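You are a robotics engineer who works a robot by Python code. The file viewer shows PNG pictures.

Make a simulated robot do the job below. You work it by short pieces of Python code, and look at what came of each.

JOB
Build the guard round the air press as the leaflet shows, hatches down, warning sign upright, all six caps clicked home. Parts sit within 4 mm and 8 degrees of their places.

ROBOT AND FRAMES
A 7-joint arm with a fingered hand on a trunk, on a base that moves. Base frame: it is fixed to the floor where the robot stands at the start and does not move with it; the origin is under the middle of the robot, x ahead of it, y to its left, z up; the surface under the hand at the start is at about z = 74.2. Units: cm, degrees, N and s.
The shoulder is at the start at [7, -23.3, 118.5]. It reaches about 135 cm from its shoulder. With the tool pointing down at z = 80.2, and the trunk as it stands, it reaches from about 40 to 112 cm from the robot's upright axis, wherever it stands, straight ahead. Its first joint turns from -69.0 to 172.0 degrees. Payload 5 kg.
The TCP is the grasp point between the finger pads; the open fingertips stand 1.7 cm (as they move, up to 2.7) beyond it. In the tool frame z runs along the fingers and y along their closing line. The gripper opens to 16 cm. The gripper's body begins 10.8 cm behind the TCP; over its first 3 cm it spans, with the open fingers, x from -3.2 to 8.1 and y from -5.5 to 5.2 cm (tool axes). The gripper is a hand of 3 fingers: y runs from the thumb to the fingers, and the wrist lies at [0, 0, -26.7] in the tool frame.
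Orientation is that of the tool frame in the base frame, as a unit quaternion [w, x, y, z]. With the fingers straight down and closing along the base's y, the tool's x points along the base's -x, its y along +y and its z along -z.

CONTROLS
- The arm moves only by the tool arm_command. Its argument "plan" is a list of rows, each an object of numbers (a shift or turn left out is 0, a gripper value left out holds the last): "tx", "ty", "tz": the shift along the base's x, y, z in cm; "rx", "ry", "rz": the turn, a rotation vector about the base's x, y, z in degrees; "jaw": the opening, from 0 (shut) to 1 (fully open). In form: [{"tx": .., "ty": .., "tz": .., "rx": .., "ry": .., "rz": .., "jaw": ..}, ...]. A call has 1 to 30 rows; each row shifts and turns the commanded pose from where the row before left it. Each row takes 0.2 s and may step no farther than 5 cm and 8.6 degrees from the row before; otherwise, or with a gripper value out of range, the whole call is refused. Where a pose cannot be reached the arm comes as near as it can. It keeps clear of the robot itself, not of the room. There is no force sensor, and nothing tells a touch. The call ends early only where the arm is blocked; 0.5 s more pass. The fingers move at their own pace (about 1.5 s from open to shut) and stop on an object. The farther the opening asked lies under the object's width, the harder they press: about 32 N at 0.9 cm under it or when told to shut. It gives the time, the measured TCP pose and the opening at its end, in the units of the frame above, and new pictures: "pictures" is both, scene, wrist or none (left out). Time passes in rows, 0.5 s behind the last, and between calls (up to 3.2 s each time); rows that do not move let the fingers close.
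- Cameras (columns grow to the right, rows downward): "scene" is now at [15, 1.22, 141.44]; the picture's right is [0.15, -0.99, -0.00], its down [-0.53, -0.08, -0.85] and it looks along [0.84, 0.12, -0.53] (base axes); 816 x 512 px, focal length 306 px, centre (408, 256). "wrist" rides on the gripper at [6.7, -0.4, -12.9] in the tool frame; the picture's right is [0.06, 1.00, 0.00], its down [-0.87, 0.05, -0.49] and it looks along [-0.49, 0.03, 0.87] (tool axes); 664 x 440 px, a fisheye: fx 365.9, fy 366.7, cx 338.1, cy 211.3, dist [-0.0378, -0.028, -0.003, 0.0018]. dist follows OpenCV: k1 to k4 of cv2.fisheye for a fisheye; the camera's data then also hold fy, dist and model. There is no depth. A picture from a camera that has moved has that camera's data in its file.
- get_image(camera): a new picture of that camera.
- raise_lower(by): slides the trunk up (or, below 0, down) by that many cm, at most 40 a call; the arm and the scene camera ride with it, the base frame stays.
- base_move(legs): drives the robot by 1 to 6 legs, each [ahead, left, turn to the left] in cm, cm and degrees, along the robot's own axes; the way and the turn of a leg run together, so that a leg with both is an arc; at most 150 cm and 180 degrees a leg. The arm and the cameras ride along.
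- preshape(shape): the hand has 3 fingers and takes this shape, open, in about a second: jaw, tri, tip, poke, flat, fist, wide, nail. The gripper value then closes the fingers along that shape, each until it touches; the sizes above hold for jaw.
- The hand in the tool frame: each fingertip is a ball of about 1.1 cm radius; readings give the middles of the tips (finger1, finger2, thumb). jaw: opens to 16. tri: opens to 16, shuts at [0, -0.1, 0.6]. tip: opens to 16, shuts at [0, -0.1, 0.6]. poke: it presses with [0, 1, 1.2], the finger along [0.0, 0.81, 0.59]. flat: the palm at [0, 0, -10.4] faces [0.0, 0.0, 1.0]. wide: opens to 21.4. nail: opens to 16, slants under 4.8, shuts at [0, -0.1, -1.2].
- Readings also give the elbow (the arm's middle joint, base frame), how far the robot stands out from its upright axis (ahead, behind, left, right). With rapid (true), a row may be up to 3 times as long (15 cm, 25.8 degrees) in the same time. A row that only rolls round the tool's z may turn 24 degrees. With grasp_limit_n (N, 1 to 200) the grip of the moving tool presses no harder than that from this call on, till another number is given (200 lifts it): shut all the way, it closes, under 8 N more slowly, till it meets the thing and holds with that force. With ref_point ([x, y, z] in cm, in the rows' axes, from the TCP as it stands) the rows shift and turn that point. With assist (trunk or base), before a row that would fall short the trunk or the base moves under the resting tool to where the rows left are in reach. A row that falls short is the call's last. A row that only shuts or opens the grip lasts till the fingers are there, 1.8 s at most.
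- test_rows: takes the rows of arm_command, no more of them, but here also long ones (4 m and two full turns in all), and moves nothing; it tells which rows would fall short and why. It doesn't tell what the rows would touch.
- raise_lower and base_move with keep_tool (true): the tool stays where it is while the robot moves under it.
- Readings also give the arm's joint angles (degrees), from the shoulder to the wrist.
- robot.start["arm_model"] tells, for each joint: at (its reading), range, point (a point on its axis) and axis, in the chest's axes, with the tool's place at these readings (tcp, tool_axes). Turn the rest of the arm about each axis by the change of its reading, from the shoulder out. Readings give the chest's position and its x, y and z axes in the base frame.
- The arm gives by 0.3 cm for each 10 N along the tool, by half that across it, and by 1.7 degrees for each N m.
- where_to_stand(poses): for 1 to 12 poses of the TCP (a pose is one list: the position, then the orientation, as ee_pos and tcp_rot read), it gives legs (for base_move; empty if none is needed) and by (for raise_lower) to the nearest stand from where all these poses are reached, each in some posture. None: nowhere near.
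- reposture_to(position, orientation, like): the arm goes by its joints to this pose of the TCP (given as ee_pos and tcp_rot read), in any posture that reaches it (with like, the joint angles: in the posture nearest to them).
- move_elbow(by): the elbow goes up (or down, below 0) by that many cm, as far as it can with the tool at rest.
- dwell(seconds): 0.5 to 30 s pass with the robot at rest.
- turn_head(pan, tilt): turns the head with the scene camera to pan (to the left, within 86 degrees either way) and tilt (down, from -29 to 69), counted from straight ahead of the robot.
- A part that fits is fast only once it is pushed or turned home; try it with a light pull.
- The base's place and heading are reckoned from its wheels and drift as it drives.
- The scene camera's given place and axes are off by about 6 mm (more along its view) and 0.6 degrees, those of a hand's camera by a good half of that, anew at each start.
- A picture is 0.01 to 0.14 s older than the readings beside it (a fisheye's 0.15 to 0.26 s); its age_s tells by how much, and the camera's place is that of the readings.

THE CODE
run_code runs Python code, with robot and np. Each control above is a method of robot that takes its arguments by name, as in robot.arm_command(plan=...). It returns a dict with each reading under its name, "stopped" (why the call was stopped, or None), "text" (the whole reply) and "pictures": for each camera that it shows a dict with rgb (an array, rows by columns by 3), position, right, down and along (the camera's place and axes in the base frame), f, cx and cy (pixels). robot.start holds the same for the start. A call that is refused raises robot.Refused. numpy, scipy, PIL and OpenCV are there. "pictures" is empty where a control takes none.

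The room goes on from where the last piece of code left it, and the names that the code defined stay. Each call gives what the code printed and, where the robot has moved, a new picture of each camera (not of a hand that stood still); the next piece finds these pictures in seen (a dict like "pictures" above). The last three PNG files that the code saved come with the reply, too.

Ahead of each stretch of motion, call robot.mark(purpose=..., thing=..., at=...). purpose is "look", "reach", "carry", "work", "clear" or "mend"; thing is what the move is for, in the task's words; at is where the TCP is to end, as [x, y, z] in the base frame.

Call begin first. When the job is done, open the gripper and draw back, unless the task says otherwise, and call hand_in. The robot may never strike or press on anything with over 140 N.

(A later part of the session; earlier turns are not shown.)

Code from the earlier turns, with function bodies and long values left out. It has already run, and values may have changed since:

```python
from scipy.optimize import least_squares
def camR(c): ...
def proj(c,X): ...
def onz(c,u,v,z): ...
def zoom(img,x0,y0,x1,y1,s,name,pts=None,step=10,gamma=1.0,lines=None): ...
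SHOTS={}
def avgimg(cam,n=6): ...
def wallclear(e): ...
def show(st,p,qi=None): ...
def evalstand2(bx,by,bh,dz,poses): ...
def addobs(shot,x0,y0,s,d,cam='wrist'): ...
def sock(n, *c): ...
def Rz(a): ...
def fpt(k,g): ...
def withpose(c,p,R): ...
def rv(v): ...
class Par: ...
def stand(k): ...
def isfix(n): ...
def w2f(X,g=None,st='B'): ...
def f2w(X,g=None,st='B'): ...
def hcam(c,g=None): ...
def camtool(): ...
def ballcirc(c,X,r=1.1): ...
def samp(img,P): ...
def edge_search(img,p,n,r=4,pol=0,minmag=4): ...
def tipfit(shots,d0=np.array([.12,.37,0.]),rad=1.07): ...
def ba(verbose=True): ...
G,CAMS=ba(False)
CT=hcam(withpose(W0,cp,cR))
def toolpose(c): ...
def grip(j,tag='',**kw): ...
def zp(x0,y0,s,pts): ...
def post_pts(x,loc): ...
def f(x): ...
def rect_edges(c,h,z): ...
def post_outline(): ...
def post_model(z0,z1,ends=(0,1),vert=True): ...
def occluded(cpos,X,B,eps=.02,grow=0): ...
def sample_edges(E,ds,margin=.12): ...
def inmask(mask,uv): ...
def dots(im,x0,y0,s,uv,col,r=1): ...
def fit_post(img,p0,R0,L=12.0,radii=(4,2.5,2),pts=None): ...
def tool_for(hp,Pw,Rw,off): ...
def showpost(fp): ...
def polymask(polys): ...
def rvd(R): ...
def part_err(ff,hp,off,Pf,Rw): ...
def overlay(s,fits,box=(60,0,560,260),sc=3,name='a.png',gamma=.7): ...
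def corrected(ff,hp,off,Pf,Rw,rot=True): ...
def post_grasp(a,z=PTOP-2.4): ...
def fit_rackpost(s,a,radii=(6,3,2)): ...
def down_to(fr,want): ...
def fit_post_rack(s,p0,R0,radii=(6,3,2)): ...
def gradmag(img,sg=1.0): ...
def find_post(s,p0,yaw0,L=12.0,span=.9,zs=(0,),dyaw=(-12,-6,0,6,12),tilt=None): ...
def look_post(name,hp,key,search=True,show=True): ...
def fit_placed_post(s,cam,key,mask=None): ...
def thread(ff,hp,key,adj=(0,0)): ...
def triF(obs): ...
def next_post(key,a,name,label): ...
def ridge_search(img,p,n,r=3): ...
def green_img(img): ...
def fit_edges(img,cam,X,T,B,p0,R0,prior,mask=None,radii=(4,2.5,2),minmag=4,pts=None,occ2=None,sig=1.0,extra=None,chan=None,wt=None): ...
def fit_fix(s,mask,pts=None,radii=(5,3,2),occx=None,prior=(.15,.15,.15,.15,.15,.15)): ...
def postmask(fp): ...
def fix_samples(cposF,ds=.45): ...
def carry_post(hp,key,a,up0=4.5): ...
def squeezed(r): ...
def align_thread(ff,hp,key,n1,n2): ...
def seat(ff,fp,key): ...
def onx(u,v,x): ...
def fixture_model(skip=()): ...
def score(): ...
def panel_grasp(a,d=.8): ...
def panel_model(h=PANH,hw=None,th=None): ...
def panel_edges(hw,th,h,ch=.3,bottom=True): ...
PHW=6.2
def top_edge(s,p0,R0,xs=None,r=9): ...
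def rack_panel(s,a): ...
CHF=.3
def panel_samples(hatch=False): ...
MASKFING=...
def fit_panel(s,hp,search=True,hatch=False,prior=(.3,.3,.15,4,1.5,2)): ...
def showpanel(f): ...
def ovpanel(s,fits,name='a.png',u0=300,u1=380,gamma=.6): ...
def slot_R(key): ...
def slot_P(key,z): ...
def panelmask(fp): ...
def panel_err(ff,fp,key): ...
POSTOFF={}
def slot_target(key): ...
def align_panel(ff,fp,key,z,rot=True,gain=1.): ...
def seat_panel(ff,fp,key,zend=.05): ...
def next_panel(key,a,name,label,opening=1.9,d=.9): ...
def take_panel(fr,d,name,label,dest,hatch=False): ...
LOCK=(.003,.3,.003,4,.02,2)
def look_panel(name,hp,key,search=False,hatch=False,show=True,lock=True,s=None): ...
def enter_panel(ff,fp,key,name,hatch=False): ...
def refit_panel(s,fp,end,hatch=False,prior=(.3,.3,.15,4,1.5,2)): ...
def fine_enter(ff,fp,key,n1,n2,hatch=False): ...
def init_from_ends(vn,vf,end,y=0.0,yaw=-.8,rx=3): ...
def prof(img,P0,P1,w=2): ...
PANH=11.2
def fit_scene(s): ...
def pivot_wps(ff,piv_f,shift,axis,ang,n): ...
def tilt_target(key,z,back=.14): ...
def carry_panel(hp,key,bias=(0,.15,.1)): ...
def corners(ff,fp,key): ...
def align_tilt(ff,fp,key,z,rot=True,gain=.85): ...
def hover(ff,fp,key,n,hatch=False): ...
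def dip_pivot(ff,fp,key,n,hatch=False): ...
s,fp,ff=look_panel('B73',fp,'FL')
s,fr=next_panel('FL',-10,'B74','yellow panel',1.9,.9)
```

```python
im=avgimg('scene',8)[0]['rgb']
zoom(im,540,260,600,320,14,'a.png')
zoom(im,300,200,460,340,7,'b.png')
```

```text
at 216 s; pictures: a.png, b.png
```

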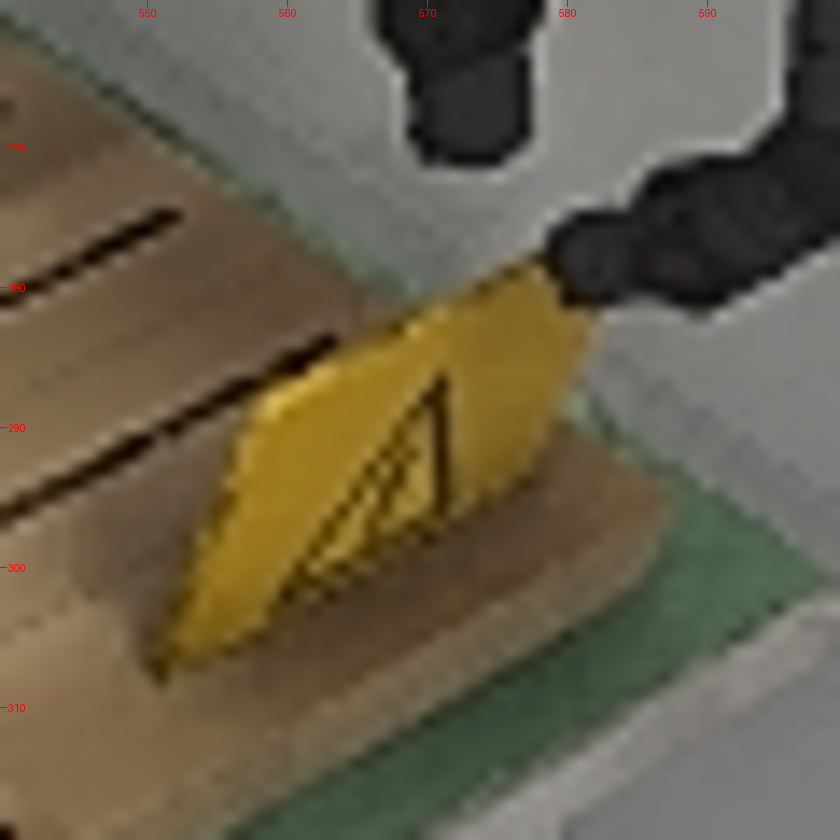

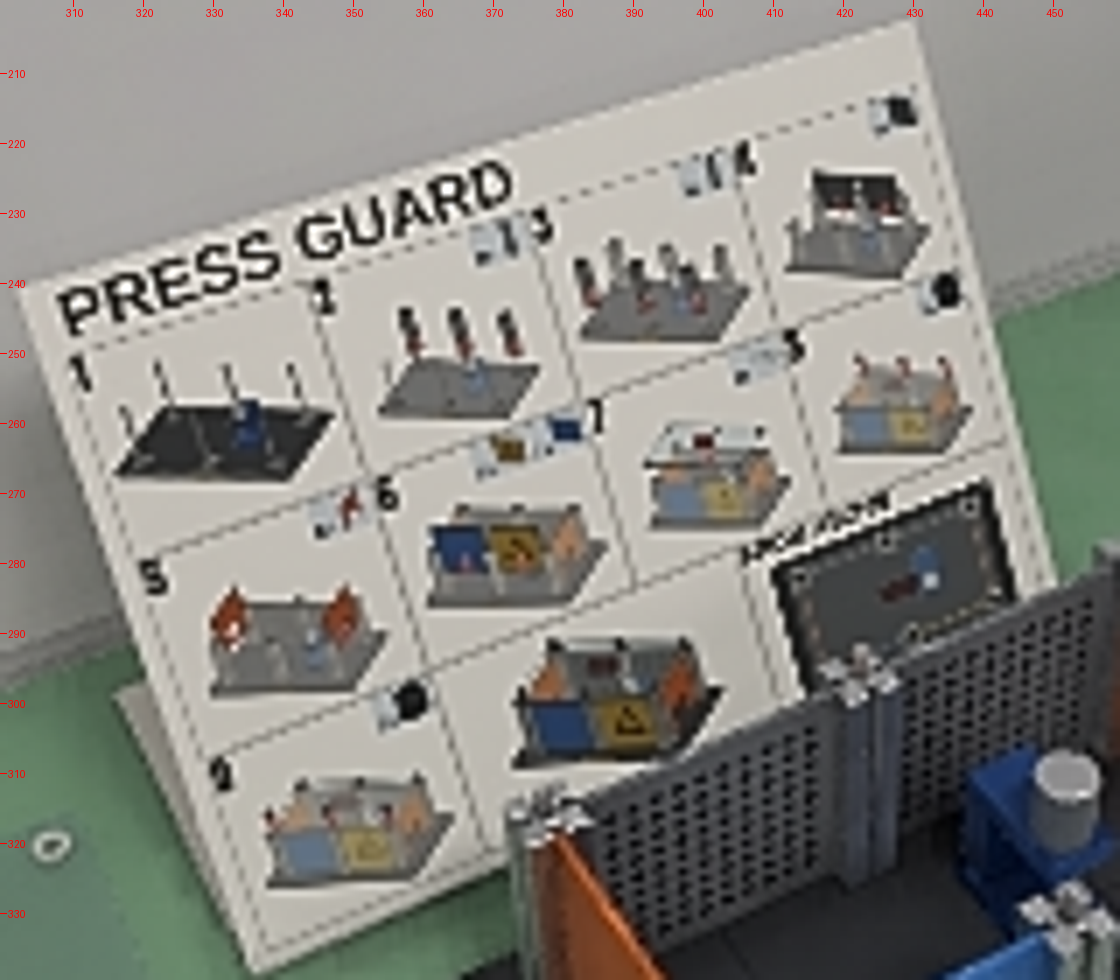

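```python
s,fp=take_panel(fr,.85,'B75','yellow panel','FR')
```

```text
down t 217.8 cmd [ 72.28 -15.31  84.27] meas-cmd [0.   0.09 0.2 ] rot [ 0.16  0.01 -0.14] open 2.02 stopped None trunk 28.5
grip t 219.5 cmd [ 72.28 -15.31  84.27] meas-cmd [-0.01  0.07  0.18] rot [ 0.08  0.09 -0.14] open 0.02 stopped None trunk 28.5
[[1.54, 0.95, 0.64], [-1.54, 1.07, 0.64], [0.0, -1.05, 0.51]]
lift t 221.1 cmd [ 71.87 -12.34  92.27] meas-cmd [0.05 0.05 0.18] rot [ 0.24  0.1  -0.14] open 0.02 stopped None trunk 28.5
panel in hand [-1.55 -0.07 -0.71] [-0.21 -1.34 -1.2 ] sd [0.11 0.01 0.05 0.13 0.64 0.11] n 137 med 0.4 bottom [-1.81 -0.03 10.49]
at 221 s; pictures: scene, wrist, a.png
```

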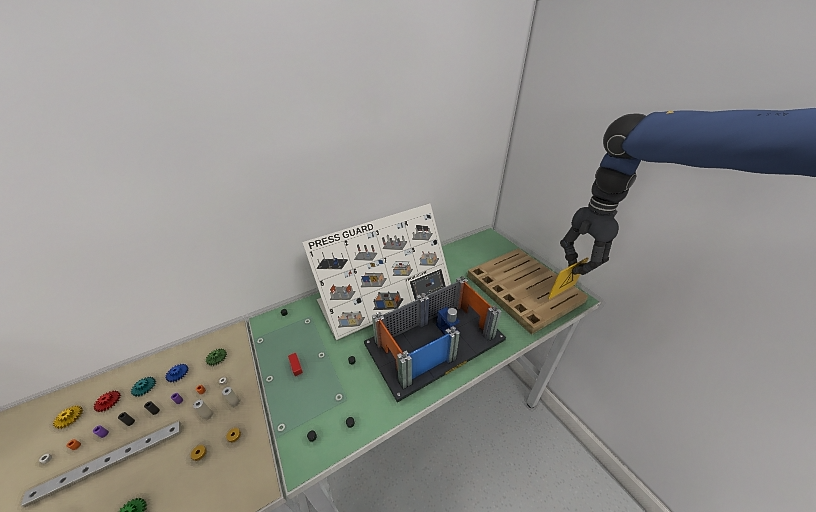

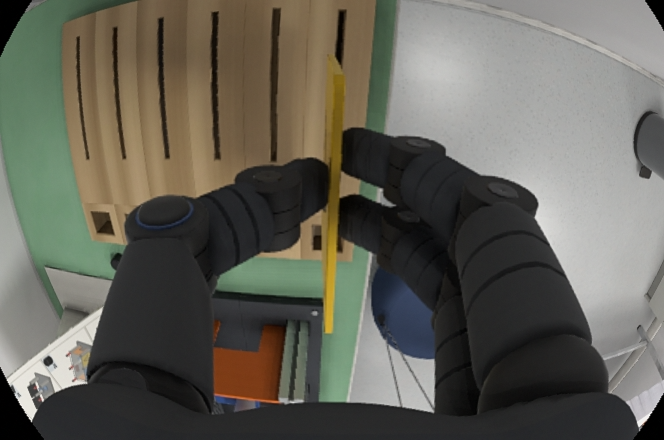

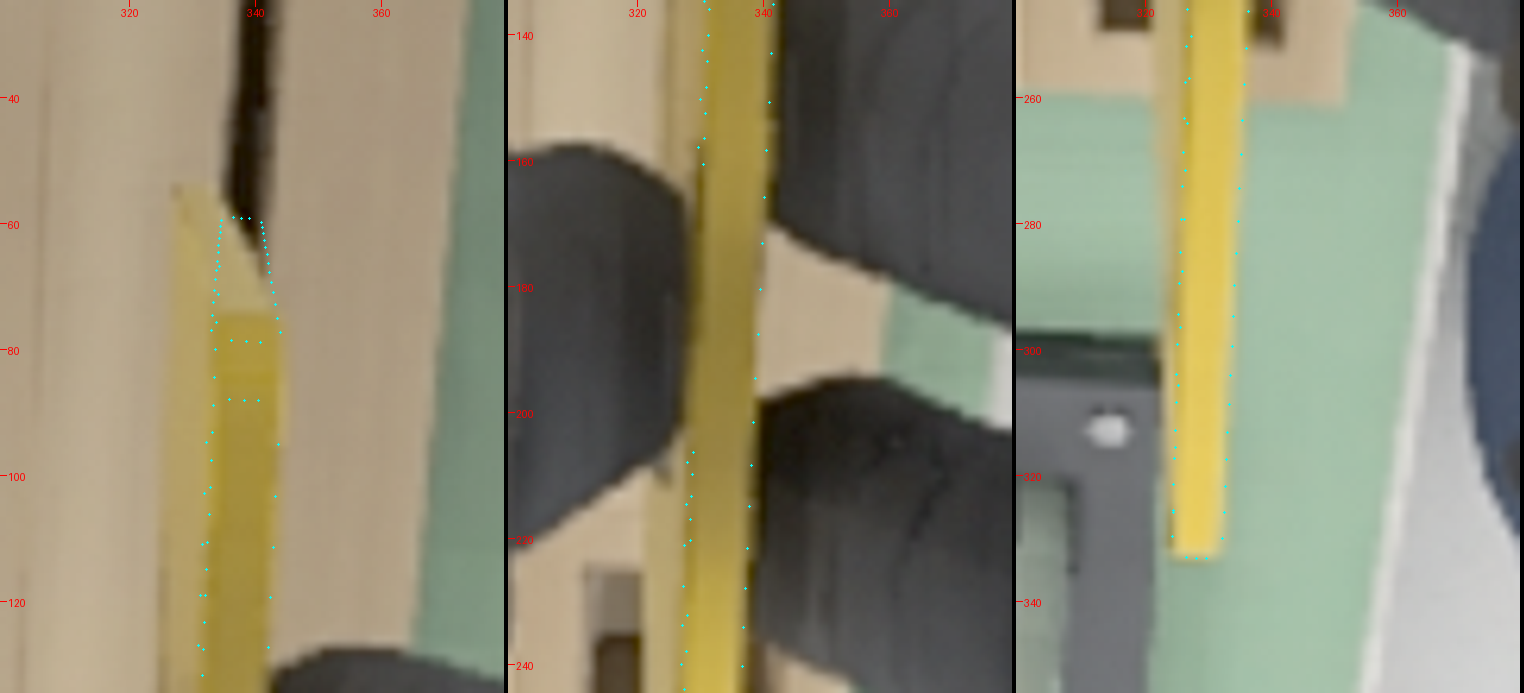

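```python
print(LOCK)
X,T,B,W=panel_samples(False)
def res(x):
    p=x[:3];R=rv(x[3:])
    pts=np.array([[PHW,0,PANH-CHF],[PHW,0,CHF],[-PHW+CHF,0,0]])
    uv=proj(CT,p+pts@R.T)
    return np.r_[(uv-np.array([[330.4,53.8],[338.5,74.5],[328.0,333.0]])).ravel(),(x[2]+.95)*3]
x=least_squares(res,[-1.5,-.07,-.9,2,0,-1.2]).x;print(x,res(x))
fp=fit_edges(s['wrist']['rgb'],CT,X,T,B,x[:3],rv(x[3:]),(.1,.2,.1,2,.7,2),MASKFING,(2,2,1.5),2,wt=W,pts=[(np.array([PHW,0,PANH-CHF]),np.array([330.4,53.8]))]);showpanel(fp);ovpanel(s,[fp])
```

```text
(0.003, 0.3, 0.003, 4, 0.02, 2)
[-1.35 -0.08 -0.97  2.31 -0.5  -1.13] [-0.    0.01  0.    0.    0.   -0.01 -0.05]
panel in hand [-1.34 -0.08 -0.96] [ 2.4  -0.57 -1.05] sd [0.02 0.01 0.03 0.1  0.14 0.1 ] n 142 med 0.25 bottom [-1.46 -0.55 10.23]
at 221 s; pictures: a.png
```

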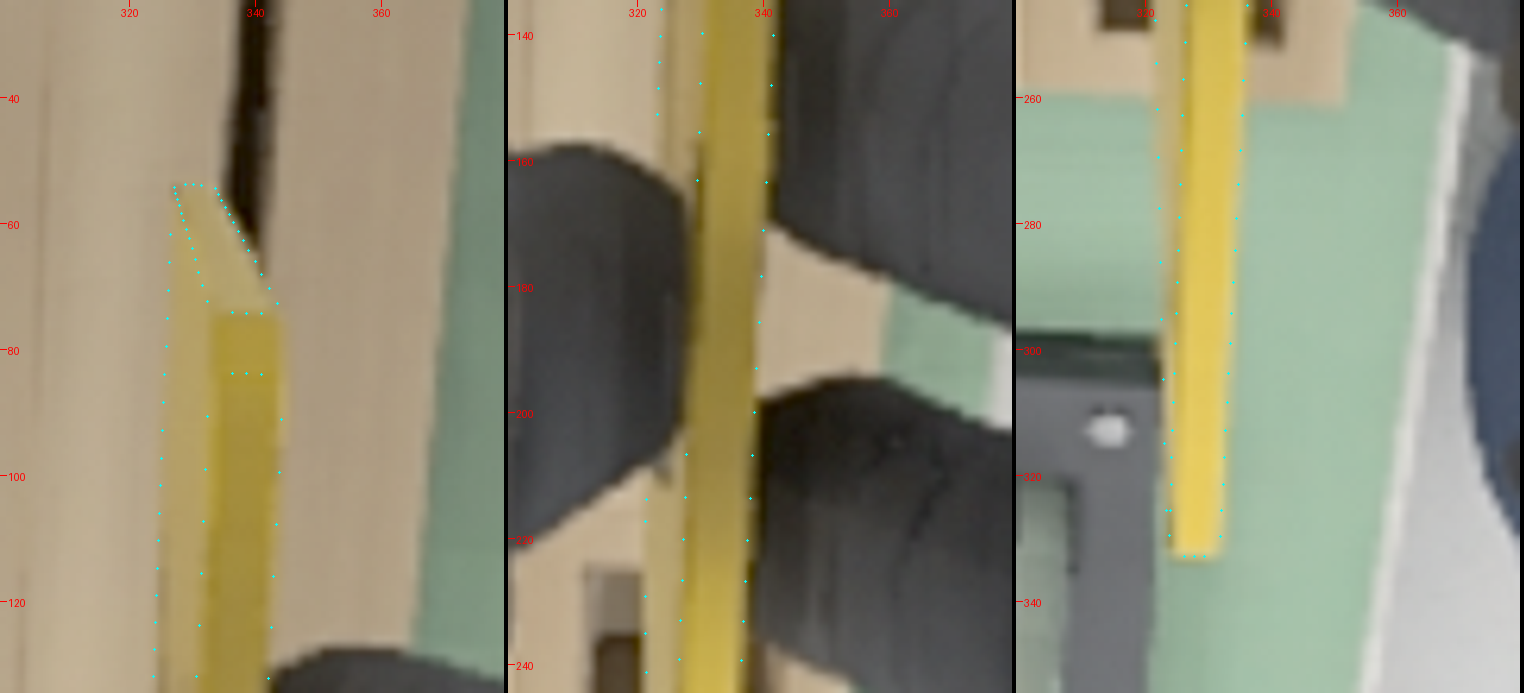

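```python
HP=fp
carry_panel(HP,'FR')
s,fp,ff=look_panel('B76',HP,'FR');print(corners(ff,fp,'FR'))
f1=fit_placed_post(s,ff['cam'],'FR',panelmask(fp))
```

```text
overFR t 224.1 cmd [70.26 19.57 98.92] meas-cmd [-0.21 -0.08  0.14] rot [ 0.24 -0.14  0.18] open 0.01 stopped None trunk 28.5
panel in hand [-1.34 -0.08 -0.96] [ 2.62 -0.57 -1.38] sd [0.   0.01 0.   0.12 0.02 0.1 ] n 146 med 0.38 bottom [-1.46 -0.59 10.23]
fix [-0.01  0.04 -0.12  0.05 -0.14 -0.05] 180 0.34 tool-cmd [-0.32 -0.13  0.08]
foot [-0.29 -0.06 13.72] turn [ 4.24 -0.44  0.63]
[array([ 0.04,  0.22, 13.27]), array([ 0.08,  0.36, 14.18])]
FR top [-0.06  0.04 10.88] turn [-0.12 -0.4  -0.95] sd [0.02 0.02 0.22] 88 0.19
at 224 s; pictures: scene, wrist, a.png
```

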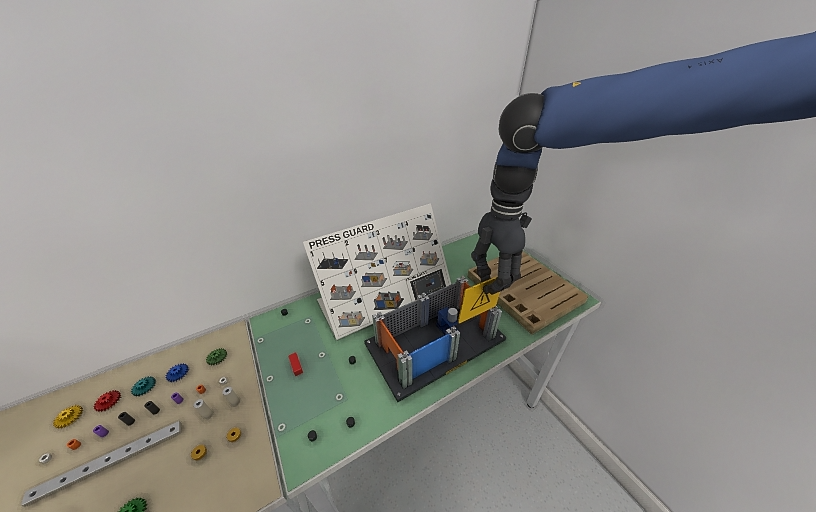

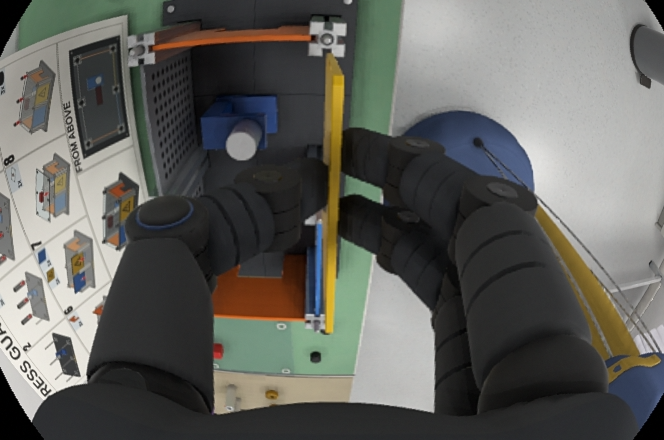

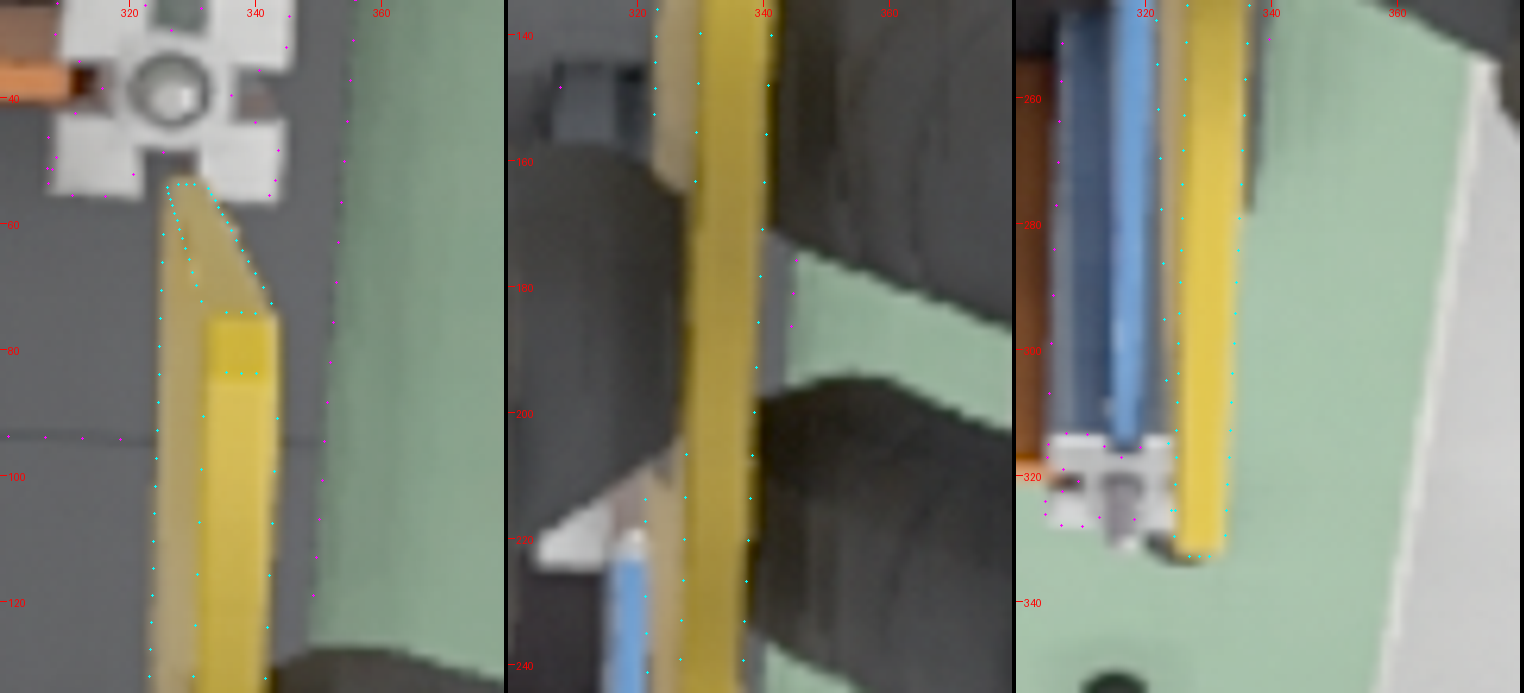

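```python
def res(x):
    p=x[:3];R=rv(x[3:])
    pts=np.array([[PHW,0,PANH-CHF],[PHW,0,CHF],[-PHW+CHF,0,0],[PHW-CHF,0,0]])
    uv=proj(CT,p+pts@R.T)
    return np.r_[(uv-np.array([[328.7,52.4],[337.9,74.7],[328.5,333.0],[337.4,84.5]])).ravel(),(x[2]+.95)*3]
x=least_squares(res,[-1.5,-.07,-.9,2,0,-1.2]).x;print(x,res(x))
fp=fit_edges(s['wrist']['rgb'],CT,X,T,B,x[:3],rv(x[3:]),(.03,.2,.03,2,.2,2),MASKFING,(2,2,1.5),2,wt=W,pts=[(np.array([PHW,0,PANH-CHF]),np.array([328.7,52.4]))]);showpanel(fp)
print(corners(ff,fp,'FR'))
POSTOFF['FR']=np.array([-.03,.02,0])
s,fp,ff=hover(ff,fp,'FR','B77')
```

```text
[-1.35 -0.08 -1.02  2.72 -0.02 -1.4 ] [ 0.01  0.02 -0.31  0.02 -0.01 -0.04  0.3  -0.01 -0.2 ]
panel in hand [-1.36 -0.08 -1.  ] [ 2.71  0.02 -1.46] sd [0.02 0.01 0.02 0.1  0.11 0.09] n 145 med 0.28 bottom [-1.36 -0.61 10.19]
[array([ 0.15,  0.19, 13.36]), array([ 0.18,  0.35, 14.15])]
alignFR t 225.0 cmd [70.55 19.85 97.18] meas-cmd [-0.07  0.01  0.08] rot [0.48 0.03 0.22] open 0.02 stopped None trunk 28.5
panel in hand [-1.36 -0.08 -1.  ] [ 2.41  0.01 -1.93] sd [0.   0.01 0.   0.12 0.02 0.1 ] n 145 med 0.38 bottom [-1.37 -0.55 10.19]
fix [-0.   -0.03 -0.19 -0.06 -0.09 -0.14] 187 0.26 tool-cmd [-0.24 -0.12  0.27]
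foot [-0.05  0.16 12.23] turn [4.24 0.66 0.57]
[array([-0.18, -0.01, 11.77]), array([-0.14,  0.11, 12.69])]
fineFR t 225.6 cmd [70.46 19.85 96.95] meas-cmd [-0.21  0.04  0.15] rot [ 0.4  -0.02 -0.01] open 0.02 stopped None trunk 28.5
panel in hand [-1.36 -0.09 -1.  ] [ 2.57  0.02 -1.69] sd [0.   0.01 0.   0.13 0.02 0.11] n 144 med 0.42 bottom [-1.36 -0.59 10.19]
fix [-0.03  0.04 -0.16 -0.02 -0.15 -0.18] 185 0.35 tool-cmd [-0.3  -0.08  0.26]
foot [-0.01  0.15 11.96] turn [ 3.87 -0.18 -0.29]
[array([-0.16,  0.04, 11.54]), array([-0.14, -0.02, 12.38])]
at 226 s; pictures: scene, wrist, a.png
```

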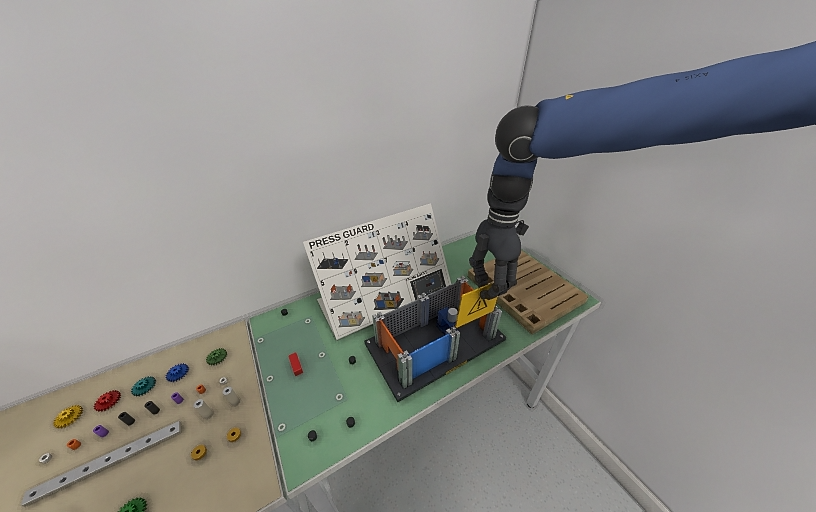

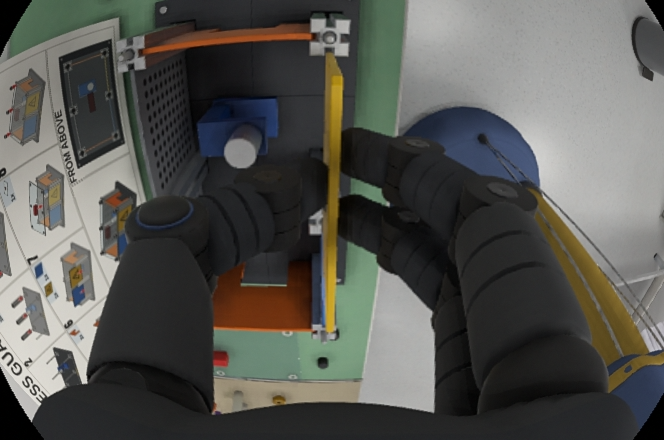

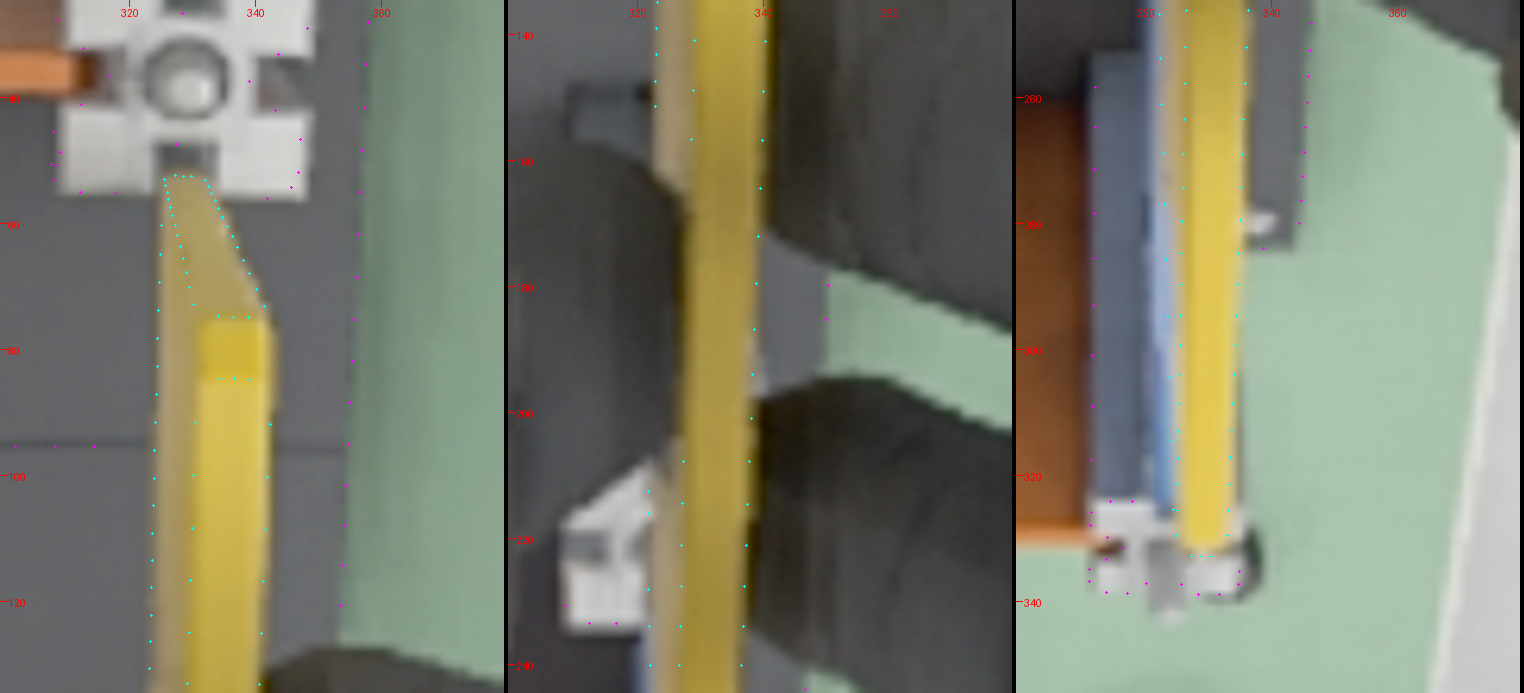

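```python
def res(x):
    p=x[:3];R=rv(x[3:])
    pts=np.array([[PHW,0,PANH-CHF],[PHW,0,CHF],[-PHW+CHF,0,0],[PHW-CHF,0,0]])
    uv=proj(CT,p+pts@R.T)
    return np.r_[(uv-np.array([[328.8,52.0],[336.9,75.2],[328.8,331.5],[336.5,84.8]])).ravel(),(x[2]+.95)*3]
x=least_squares(res,[-1.5,-.07,-.9,2,0,-1.2]).x;print(x,res(x))
fp=fit_edges(s['wrist']['rgb'],CT,X,T,B,x[:3],rv(x[3:]),(.03,.2,.03,2,.2,2),MASKFING,(2,2,1.5),2,wt=W,pts=[(np.array([PHW,0,PANH-CHF]),np.array([328.8,52.0]))]);showpanel(fp)
cc=corners(ff,fp,'FR');print(cc)
assert abs(cc[0][1])<.07 and abs(cc[1][1])<.1 and -.33<cc[0][0]<.03
s,fp,ff=dip_pivot(ff,fp,'FR','B78')
```

```text
[-1.38 -0.09 -0.92  2.53  0.25 -1.62] [ 0.01 -0.   -0.25 -0.09 -0.01  0.01  0.25  0.08  0.09]
panel in hand [-1.38 -0.09 -0.92] [ 2.6   0.26 -1.56] sd [0.02 0.01 0.02 0.1  0.11 0.11] n 143 med 0.26 bottom [-1.34 -0.6  10.27]
[array([-0.14,  0.05, 11.49]), array([-0.12, -0.04, 12.28])]
pivotFR t 227.7 cmd [70.43 20.31 94.92] meas-cmd [-0.14  0.16  0.22] rot [ 0.54 -0.1  -0.11] open 0.04 stopped None trunk 28.5
panel in hand [-1.38 -0.08 -0.92] [ 2.53  0.25 -1.75] sd [0.   0.01 0.   0.12 0.02 0.11] n 148 med 0.38 bottom [-1.34 -0.57 10.27]
fix [ 0.08  0.17 -0.09  0.06 -0.18 -0.07] 227 0.3 tool-cmd [-0.28 -0.07  0.26]
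foot [ 0.06 -0.02  9.75] turn [ 0.13 -0.33 -0.46]
[array([ 0.02, -0.01,  9.74]), array([ 0.02, -0.11,  9.77])]
at 228 s; pictures: scene, wrist, a.png
```

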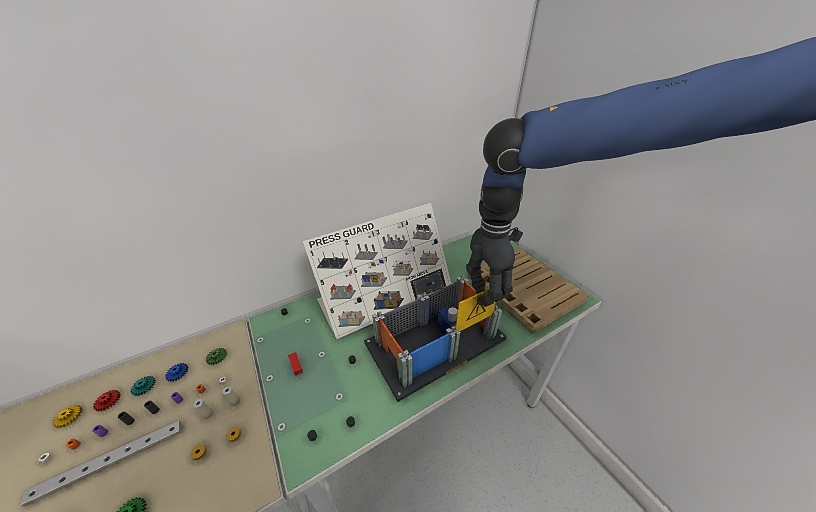

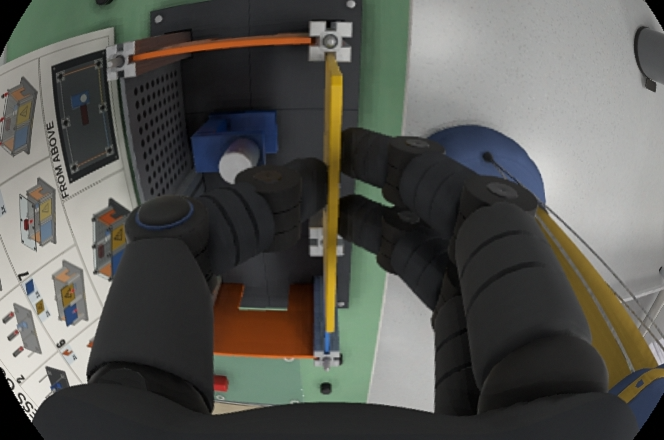

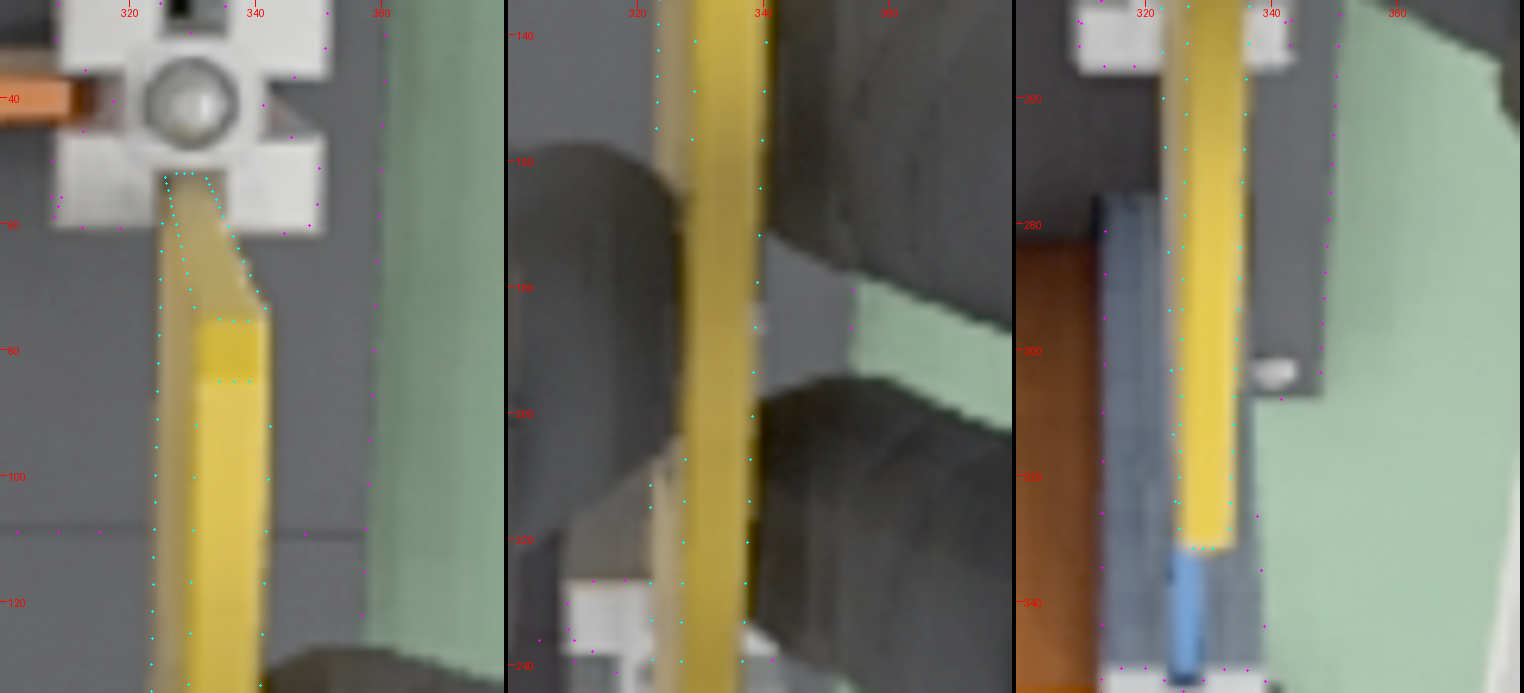

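```python
seat_panel(ff,fp,'FR',.05)
s,fp,ff=look_panel('B79',fp,'FR');print(corners(ff,fp,'FR'))
```

```text
seatFR t 229.8 cmd [70.42 20.34 85.22] meas-cmd [-0.21  0.05  0.24] rot [ 0.53  0.06 -0.03] open 0.01 stopped None trunk 28.5
panel in hand [-1.38 -0.07 -0.92] [ 2.26  0.23 -2.57] sd [0.   0.01 0.   0.12 0.02 0.11] n 143 med 0.32 bottom [-1.35 -0.51 10.27]
fix [-0.07 -0.03 -0.05  0.03 -0.13 -0.08] 241 0.32 tool-cmd [-0.25 -0.02  0.13]
foot [ 0.02  0.08 -0.07] turn [0.27 0.02 0.43]
[array([-0.08, -0.06, -0.1 ]), array([-0.08,  0.03, -0.04])]
at 230 s; pictures: scene, wrist, a.png
```

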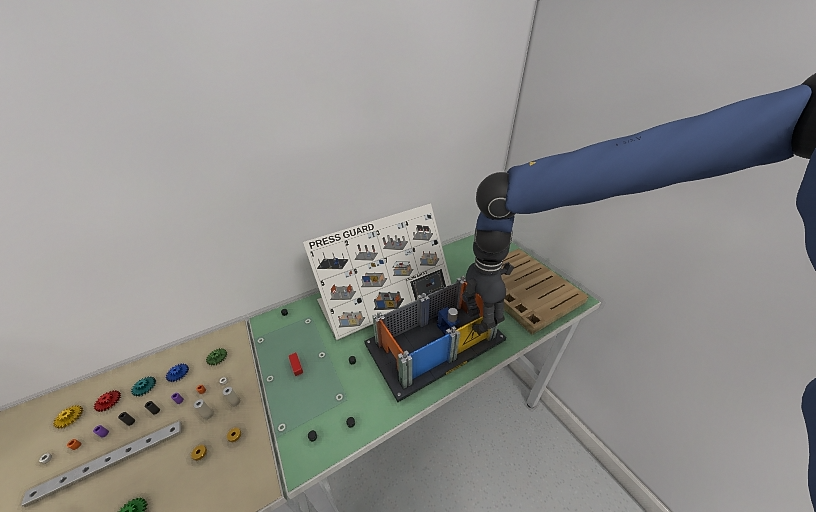

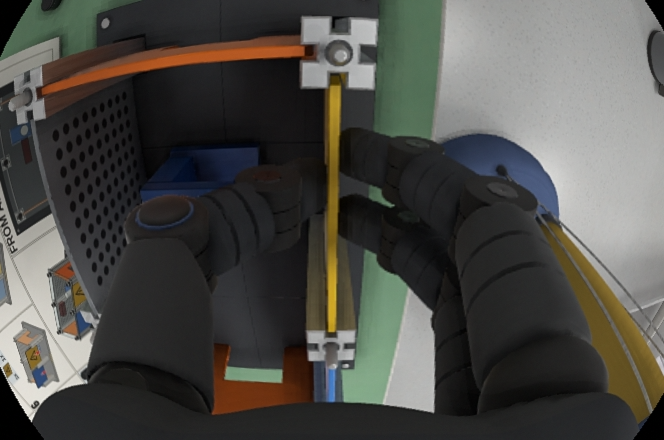

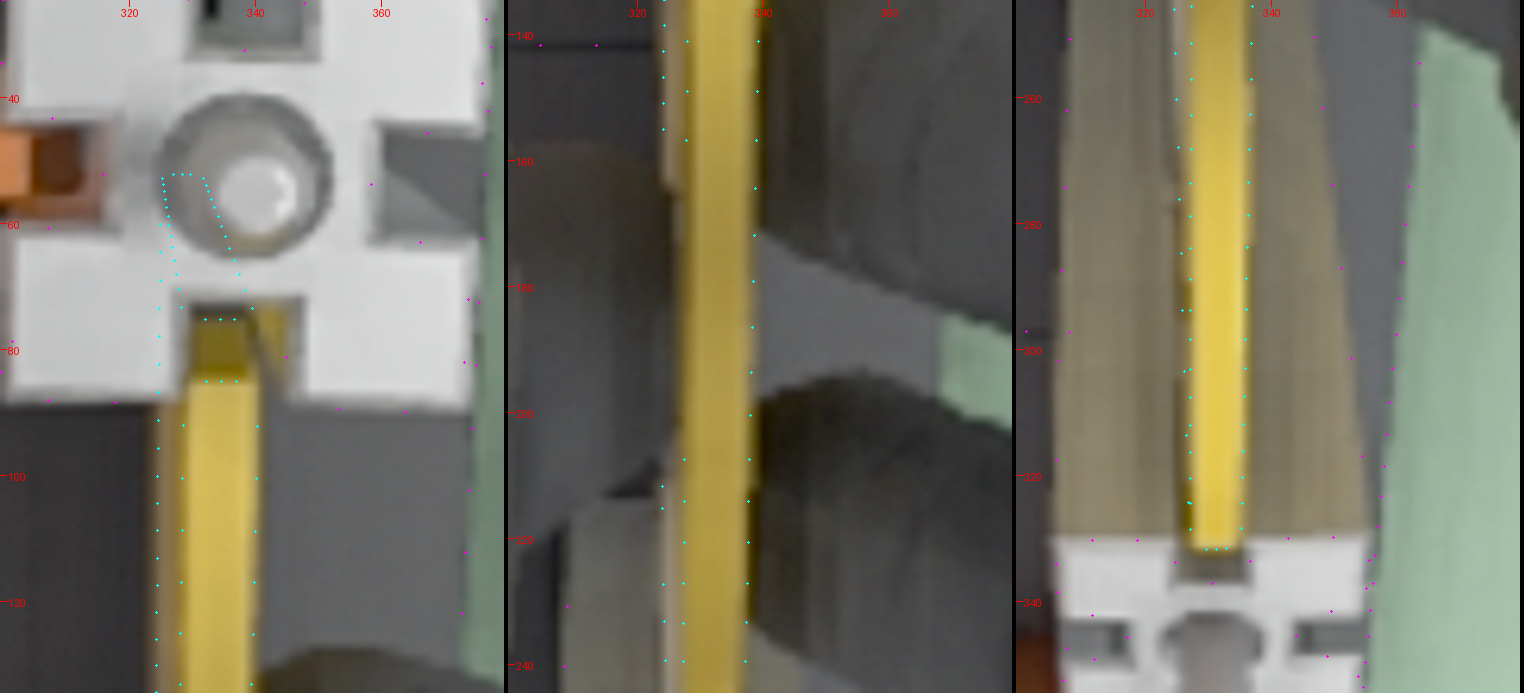

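```python
sc=avgimg('scene',10)[0]
zoom(sc['rgb'],240,295,380,450,6,'a.png',gamma=.8)
print(list(SHOTS.keys()))
```

```text
['A0', 'A1', 'A2', 'A2b', 'B0', 'W0', 'B1', 'B2', 'B3', 'B4', 'B5', 'B6', 'B7', 'B8', 'B9', 'B10', 'B11', 'B12', 'B13', 'B14', 'B15', 'B16', 'B17', 'B18', 'B18g', 'B19', 'B20', 'B21', 'B22', 'B22g', 'B23', 'B24', 'B25', 'B26', 'B27', 'B27g', 'B28', 'B29', 'B30', 'B31', 'B32', 'B33', 'B33g', 'B34', 'B35', 'B36', 'B37', 'B38', 'B39', 'B40', 'B41', 'B42', 'B43', 'B44', 'B45', 'B46', 'B47', 'B48', 'B49', 'B50', 'B51', 'B52', 'B53', 'B54', 'B55', 'B56', 'B57', 'B58', 'B59', 'B60', 'B61', 'B62', 'B63', 'B64', 'B65', 'B65f0', 'B66', 'B67', 'B68', 'B69', 'B70', 'B71', 'B71f0', 'B72', 'B73', 'B74', 'B75', 'B76', 'B77', 'B77f0', 'B78', 'B79']
at 230 s; pictures: a.png
```

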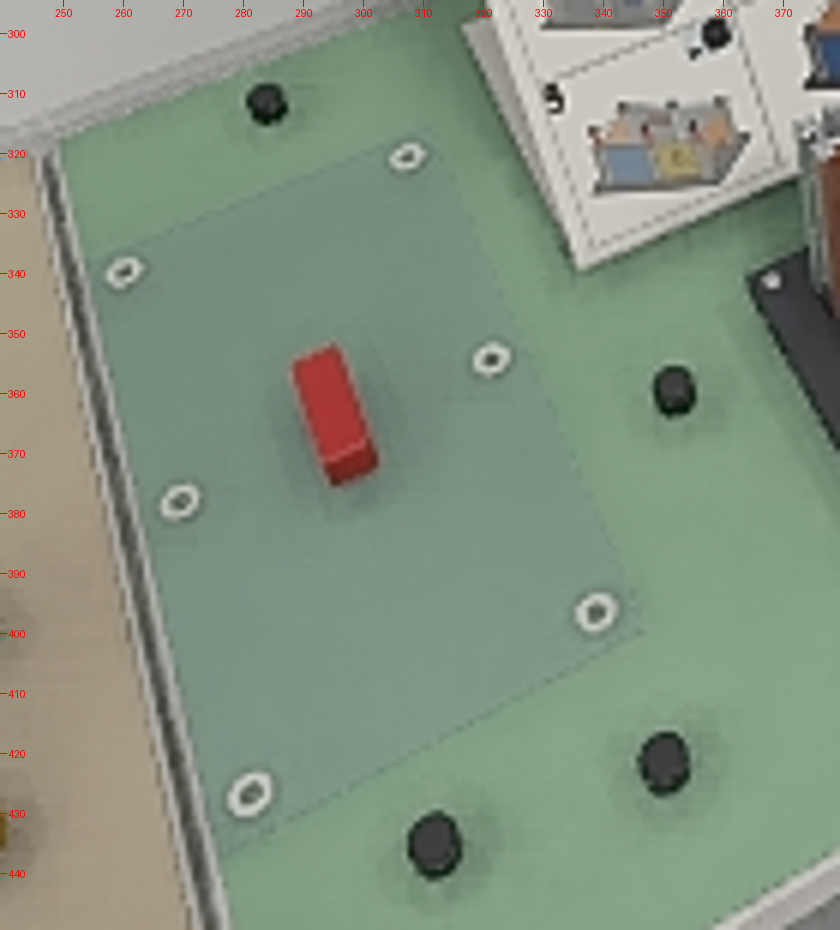

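```python
s0={'scene':sc}
fs=fit_scene(s0);print(fs['x'],fs['n'],fs['med'])
def scam(c,f):
    R0=Rz(G['FB'][2]);M=R0@f['R'].T
    return withpose(c,f2w([0,0,0])+M@(c['position']-f['p']),M@camR(c))
SC=scam(sc,fs)
HUV=[(281.0,426.8),(338.7,396.4),(269.4,377.9),(321.3,354.3),(260.2,339.7),(307.3,320.5)]
ZT=f2w([0,0,-1.4])[2]
Hs=np.array([w2f(onz(SC,u,v,ZT+.4)) for u,v in HUV]);print(Hs)
CUV=[(312,435.3),(350.2,421.7),(351.9,359.6),(283.9,311.7)]
Cs=np.array([w2f(onz(SC,u,v,ZT+.8)) for u,v in CUV]);print(Cs)
# which wrist shots see the roof
for n,sh in SHOTS.items():
    if not n.startswith('B') or 'wrist' not in sh: continue
    c=hcam(sh['wrist']);P=np.array([f2w(h) for h in Hs]+[f2w(Hs.mean(0)+[0,0,2])]);uv=proj(c,P)
    ok=(uv[:,0]>5)&(uv[:,0]<660)&(uv[:,1]>5)&(uv[:,1]<400)
    ok[ok]&=~inmask(MASKFING,uv[ok])
    if ok.sum()>=3: print(n,ok.astype(int),np.round(w2f(c['position']),1),np.round(uv[-1]))
```

```text
[ 0.15  0.14 -0.16 -0.41  0.5   0.36] 359 0.27973743220920866
[[-1.38 44.06 -1.  ]
 [-1.33 29.99 -1.  ]
 [12.78 44.04 -1.  ]
 [12.77 30.   -1.  ]
 [26.89 44.05 -1.  ]
 [26.96 30.01 -1.  ]]
[[-7.06 38.35 -0.6 ]
 [-8.68 29.8  -0.6 ]
 [ 6.49 23.26 -0.6 ]
 [34.07 35.52 -0.6 ]]
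B0 [1 1 1 0 0 0 1] [-10.1  13.3  47.7] [524. 155.]
B1 [0 0 0 1 1 1 0] [-16.7 -28.8  28.5] [674. 294.]
B4 [0 1 1 1 1 1 1] [-13.5 -21.6  37.5] [644. 255.]
B5 [0 1 1 1 1 0 1] [ 3.4 15.2 37.9] [541. 118.]
B6 [0 1 1 1 1 0 1] [ 3.2 15.3 36.9] [545. 121.]
B7 [0 1 1 1 1 0 1] [ 3.2 15.3 34.6] [555. 124.]
B8 [0 0 1 1 1 0 1] [ 3.2 15.3 22.9] [623. 147.]
B15 [0 0 1 1 1 1 1] [ 1.6  1.  36.6] [616.  79.]
B16 [0 0 1 1 1 1 1] [ 1.6  0.5 33.9] [623.  80.]
B23 [1 1 1 0 1 0 1] [-13.   16.6  36.2] [567. 191.]
B24 [1 1 1 0 1 0 1] [-12.8  14.9  35.8] [553. 195.]
B25 [1 1 1 0 1 0 1] [-12.9  14.9  33.6] [562. 204.]
B26 [1 1 1 0 1 0 1] [-12.9  15.   21.9] [612. 260.]
B29 [1 1 1 1 1 1 1] [-12.8   0.2  36.9] [613. 171.]
B30 [1 1 1 1 1 1 1] [-12.8   0.5  35.9] [617. 172.]
B31 [1 1 1 1 1 1 1] [-12.6   0.5  33.5] [626. 178.]
B32 [0 1 0 1 0 1 0] [-12.7   0.6  21.9] [674. 220.]
B35 [0 1 0 1 0 1 0] [-12.9 -13.4  36.5] [664. 146.]
B36 [0 1 0 1 0 1 0] [-12.6 -13.4  36. ] [660. 157.]
B37 [0 1 0 1 0 1 0] [-12.6 -13.5  33.8] [669. 164.]
B42 [1 1 1 1 0 0 1] [ 7.9 -1.2 37.1] [273. 318.]
B43 [1 1 1 1 0 0 1] [ 8.  -0.9 34.8] [273. 333.]
B44 [1 1 1 1 0 0 1] [ 7.9 -0.9 32.8] [271. 343.]
B48 [1 1 1 1 0 0 1] [  7.8 -15.1  36.8] [281. 375.]
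B49 [1 1 1 1 0 0 1] [  7.8 -14.9  35.1] [280. 382.]
B50 [0 1 0 1 0 0 1] [  7.8 -14.9  32.7] [279. 394.]
B61 [1 1 1 0 0 0 0] [-5.7 13.1 23.6] [557. 304.]
B64 [0 1 1 1 1 0 1] [-10.1 -15.   36.7] [625. 219.]
B65 [0 1 1 1 1 0 1] [ -9.8 -14.8  34.9] [631. 221.]
B65f0 [0 1 1 1 1 0 1] [-10.  -14.9  34.7] [631. 224.]
B66 [0 1 1 1 1 0 1] [ -8.4 -14.9  33.2] [638. 237.]
B67 [0 0 0 1 1 1 0] [ -8.5 -15.   23.4] [668. 272.]
B70 [1 1 0 0 0 1 0] [-6.4 -3.2 36.4] [185. 293.]
B71 [1 1 0 0 0 1 0] [-5.8 -3.  34.5] [185. 301.]
B71f0 [1 1 0 0 0 1 0] [-6.  -3.  34.6] [185. 301.]
B72 [1 1 0 0 0 1 0] [-6.  -1.5 33.2] [179. 330.]
B77f0 [1 1 1 0 0 0 0] [ -6.5 -16.3  34.7] [210. 362.]
at 230 s; pictures: none, as the robot has not moved
```

```python
zoom(SHOTS['B23']['wrist']['rgb'],420,40,664,330,4,'a.png',gamma=.8)
zoom(SHOTS['B26']['wrist']['rgb'],460,110,664,380,4,'b.png',gamma=.8)
zoom(SHOTS['B5']['wrist']['rgb'],420,10,664,260,4,'c.png',gamma=.8)
```

```text
at 230 s; pictures: a.png, b.png, c.png
```

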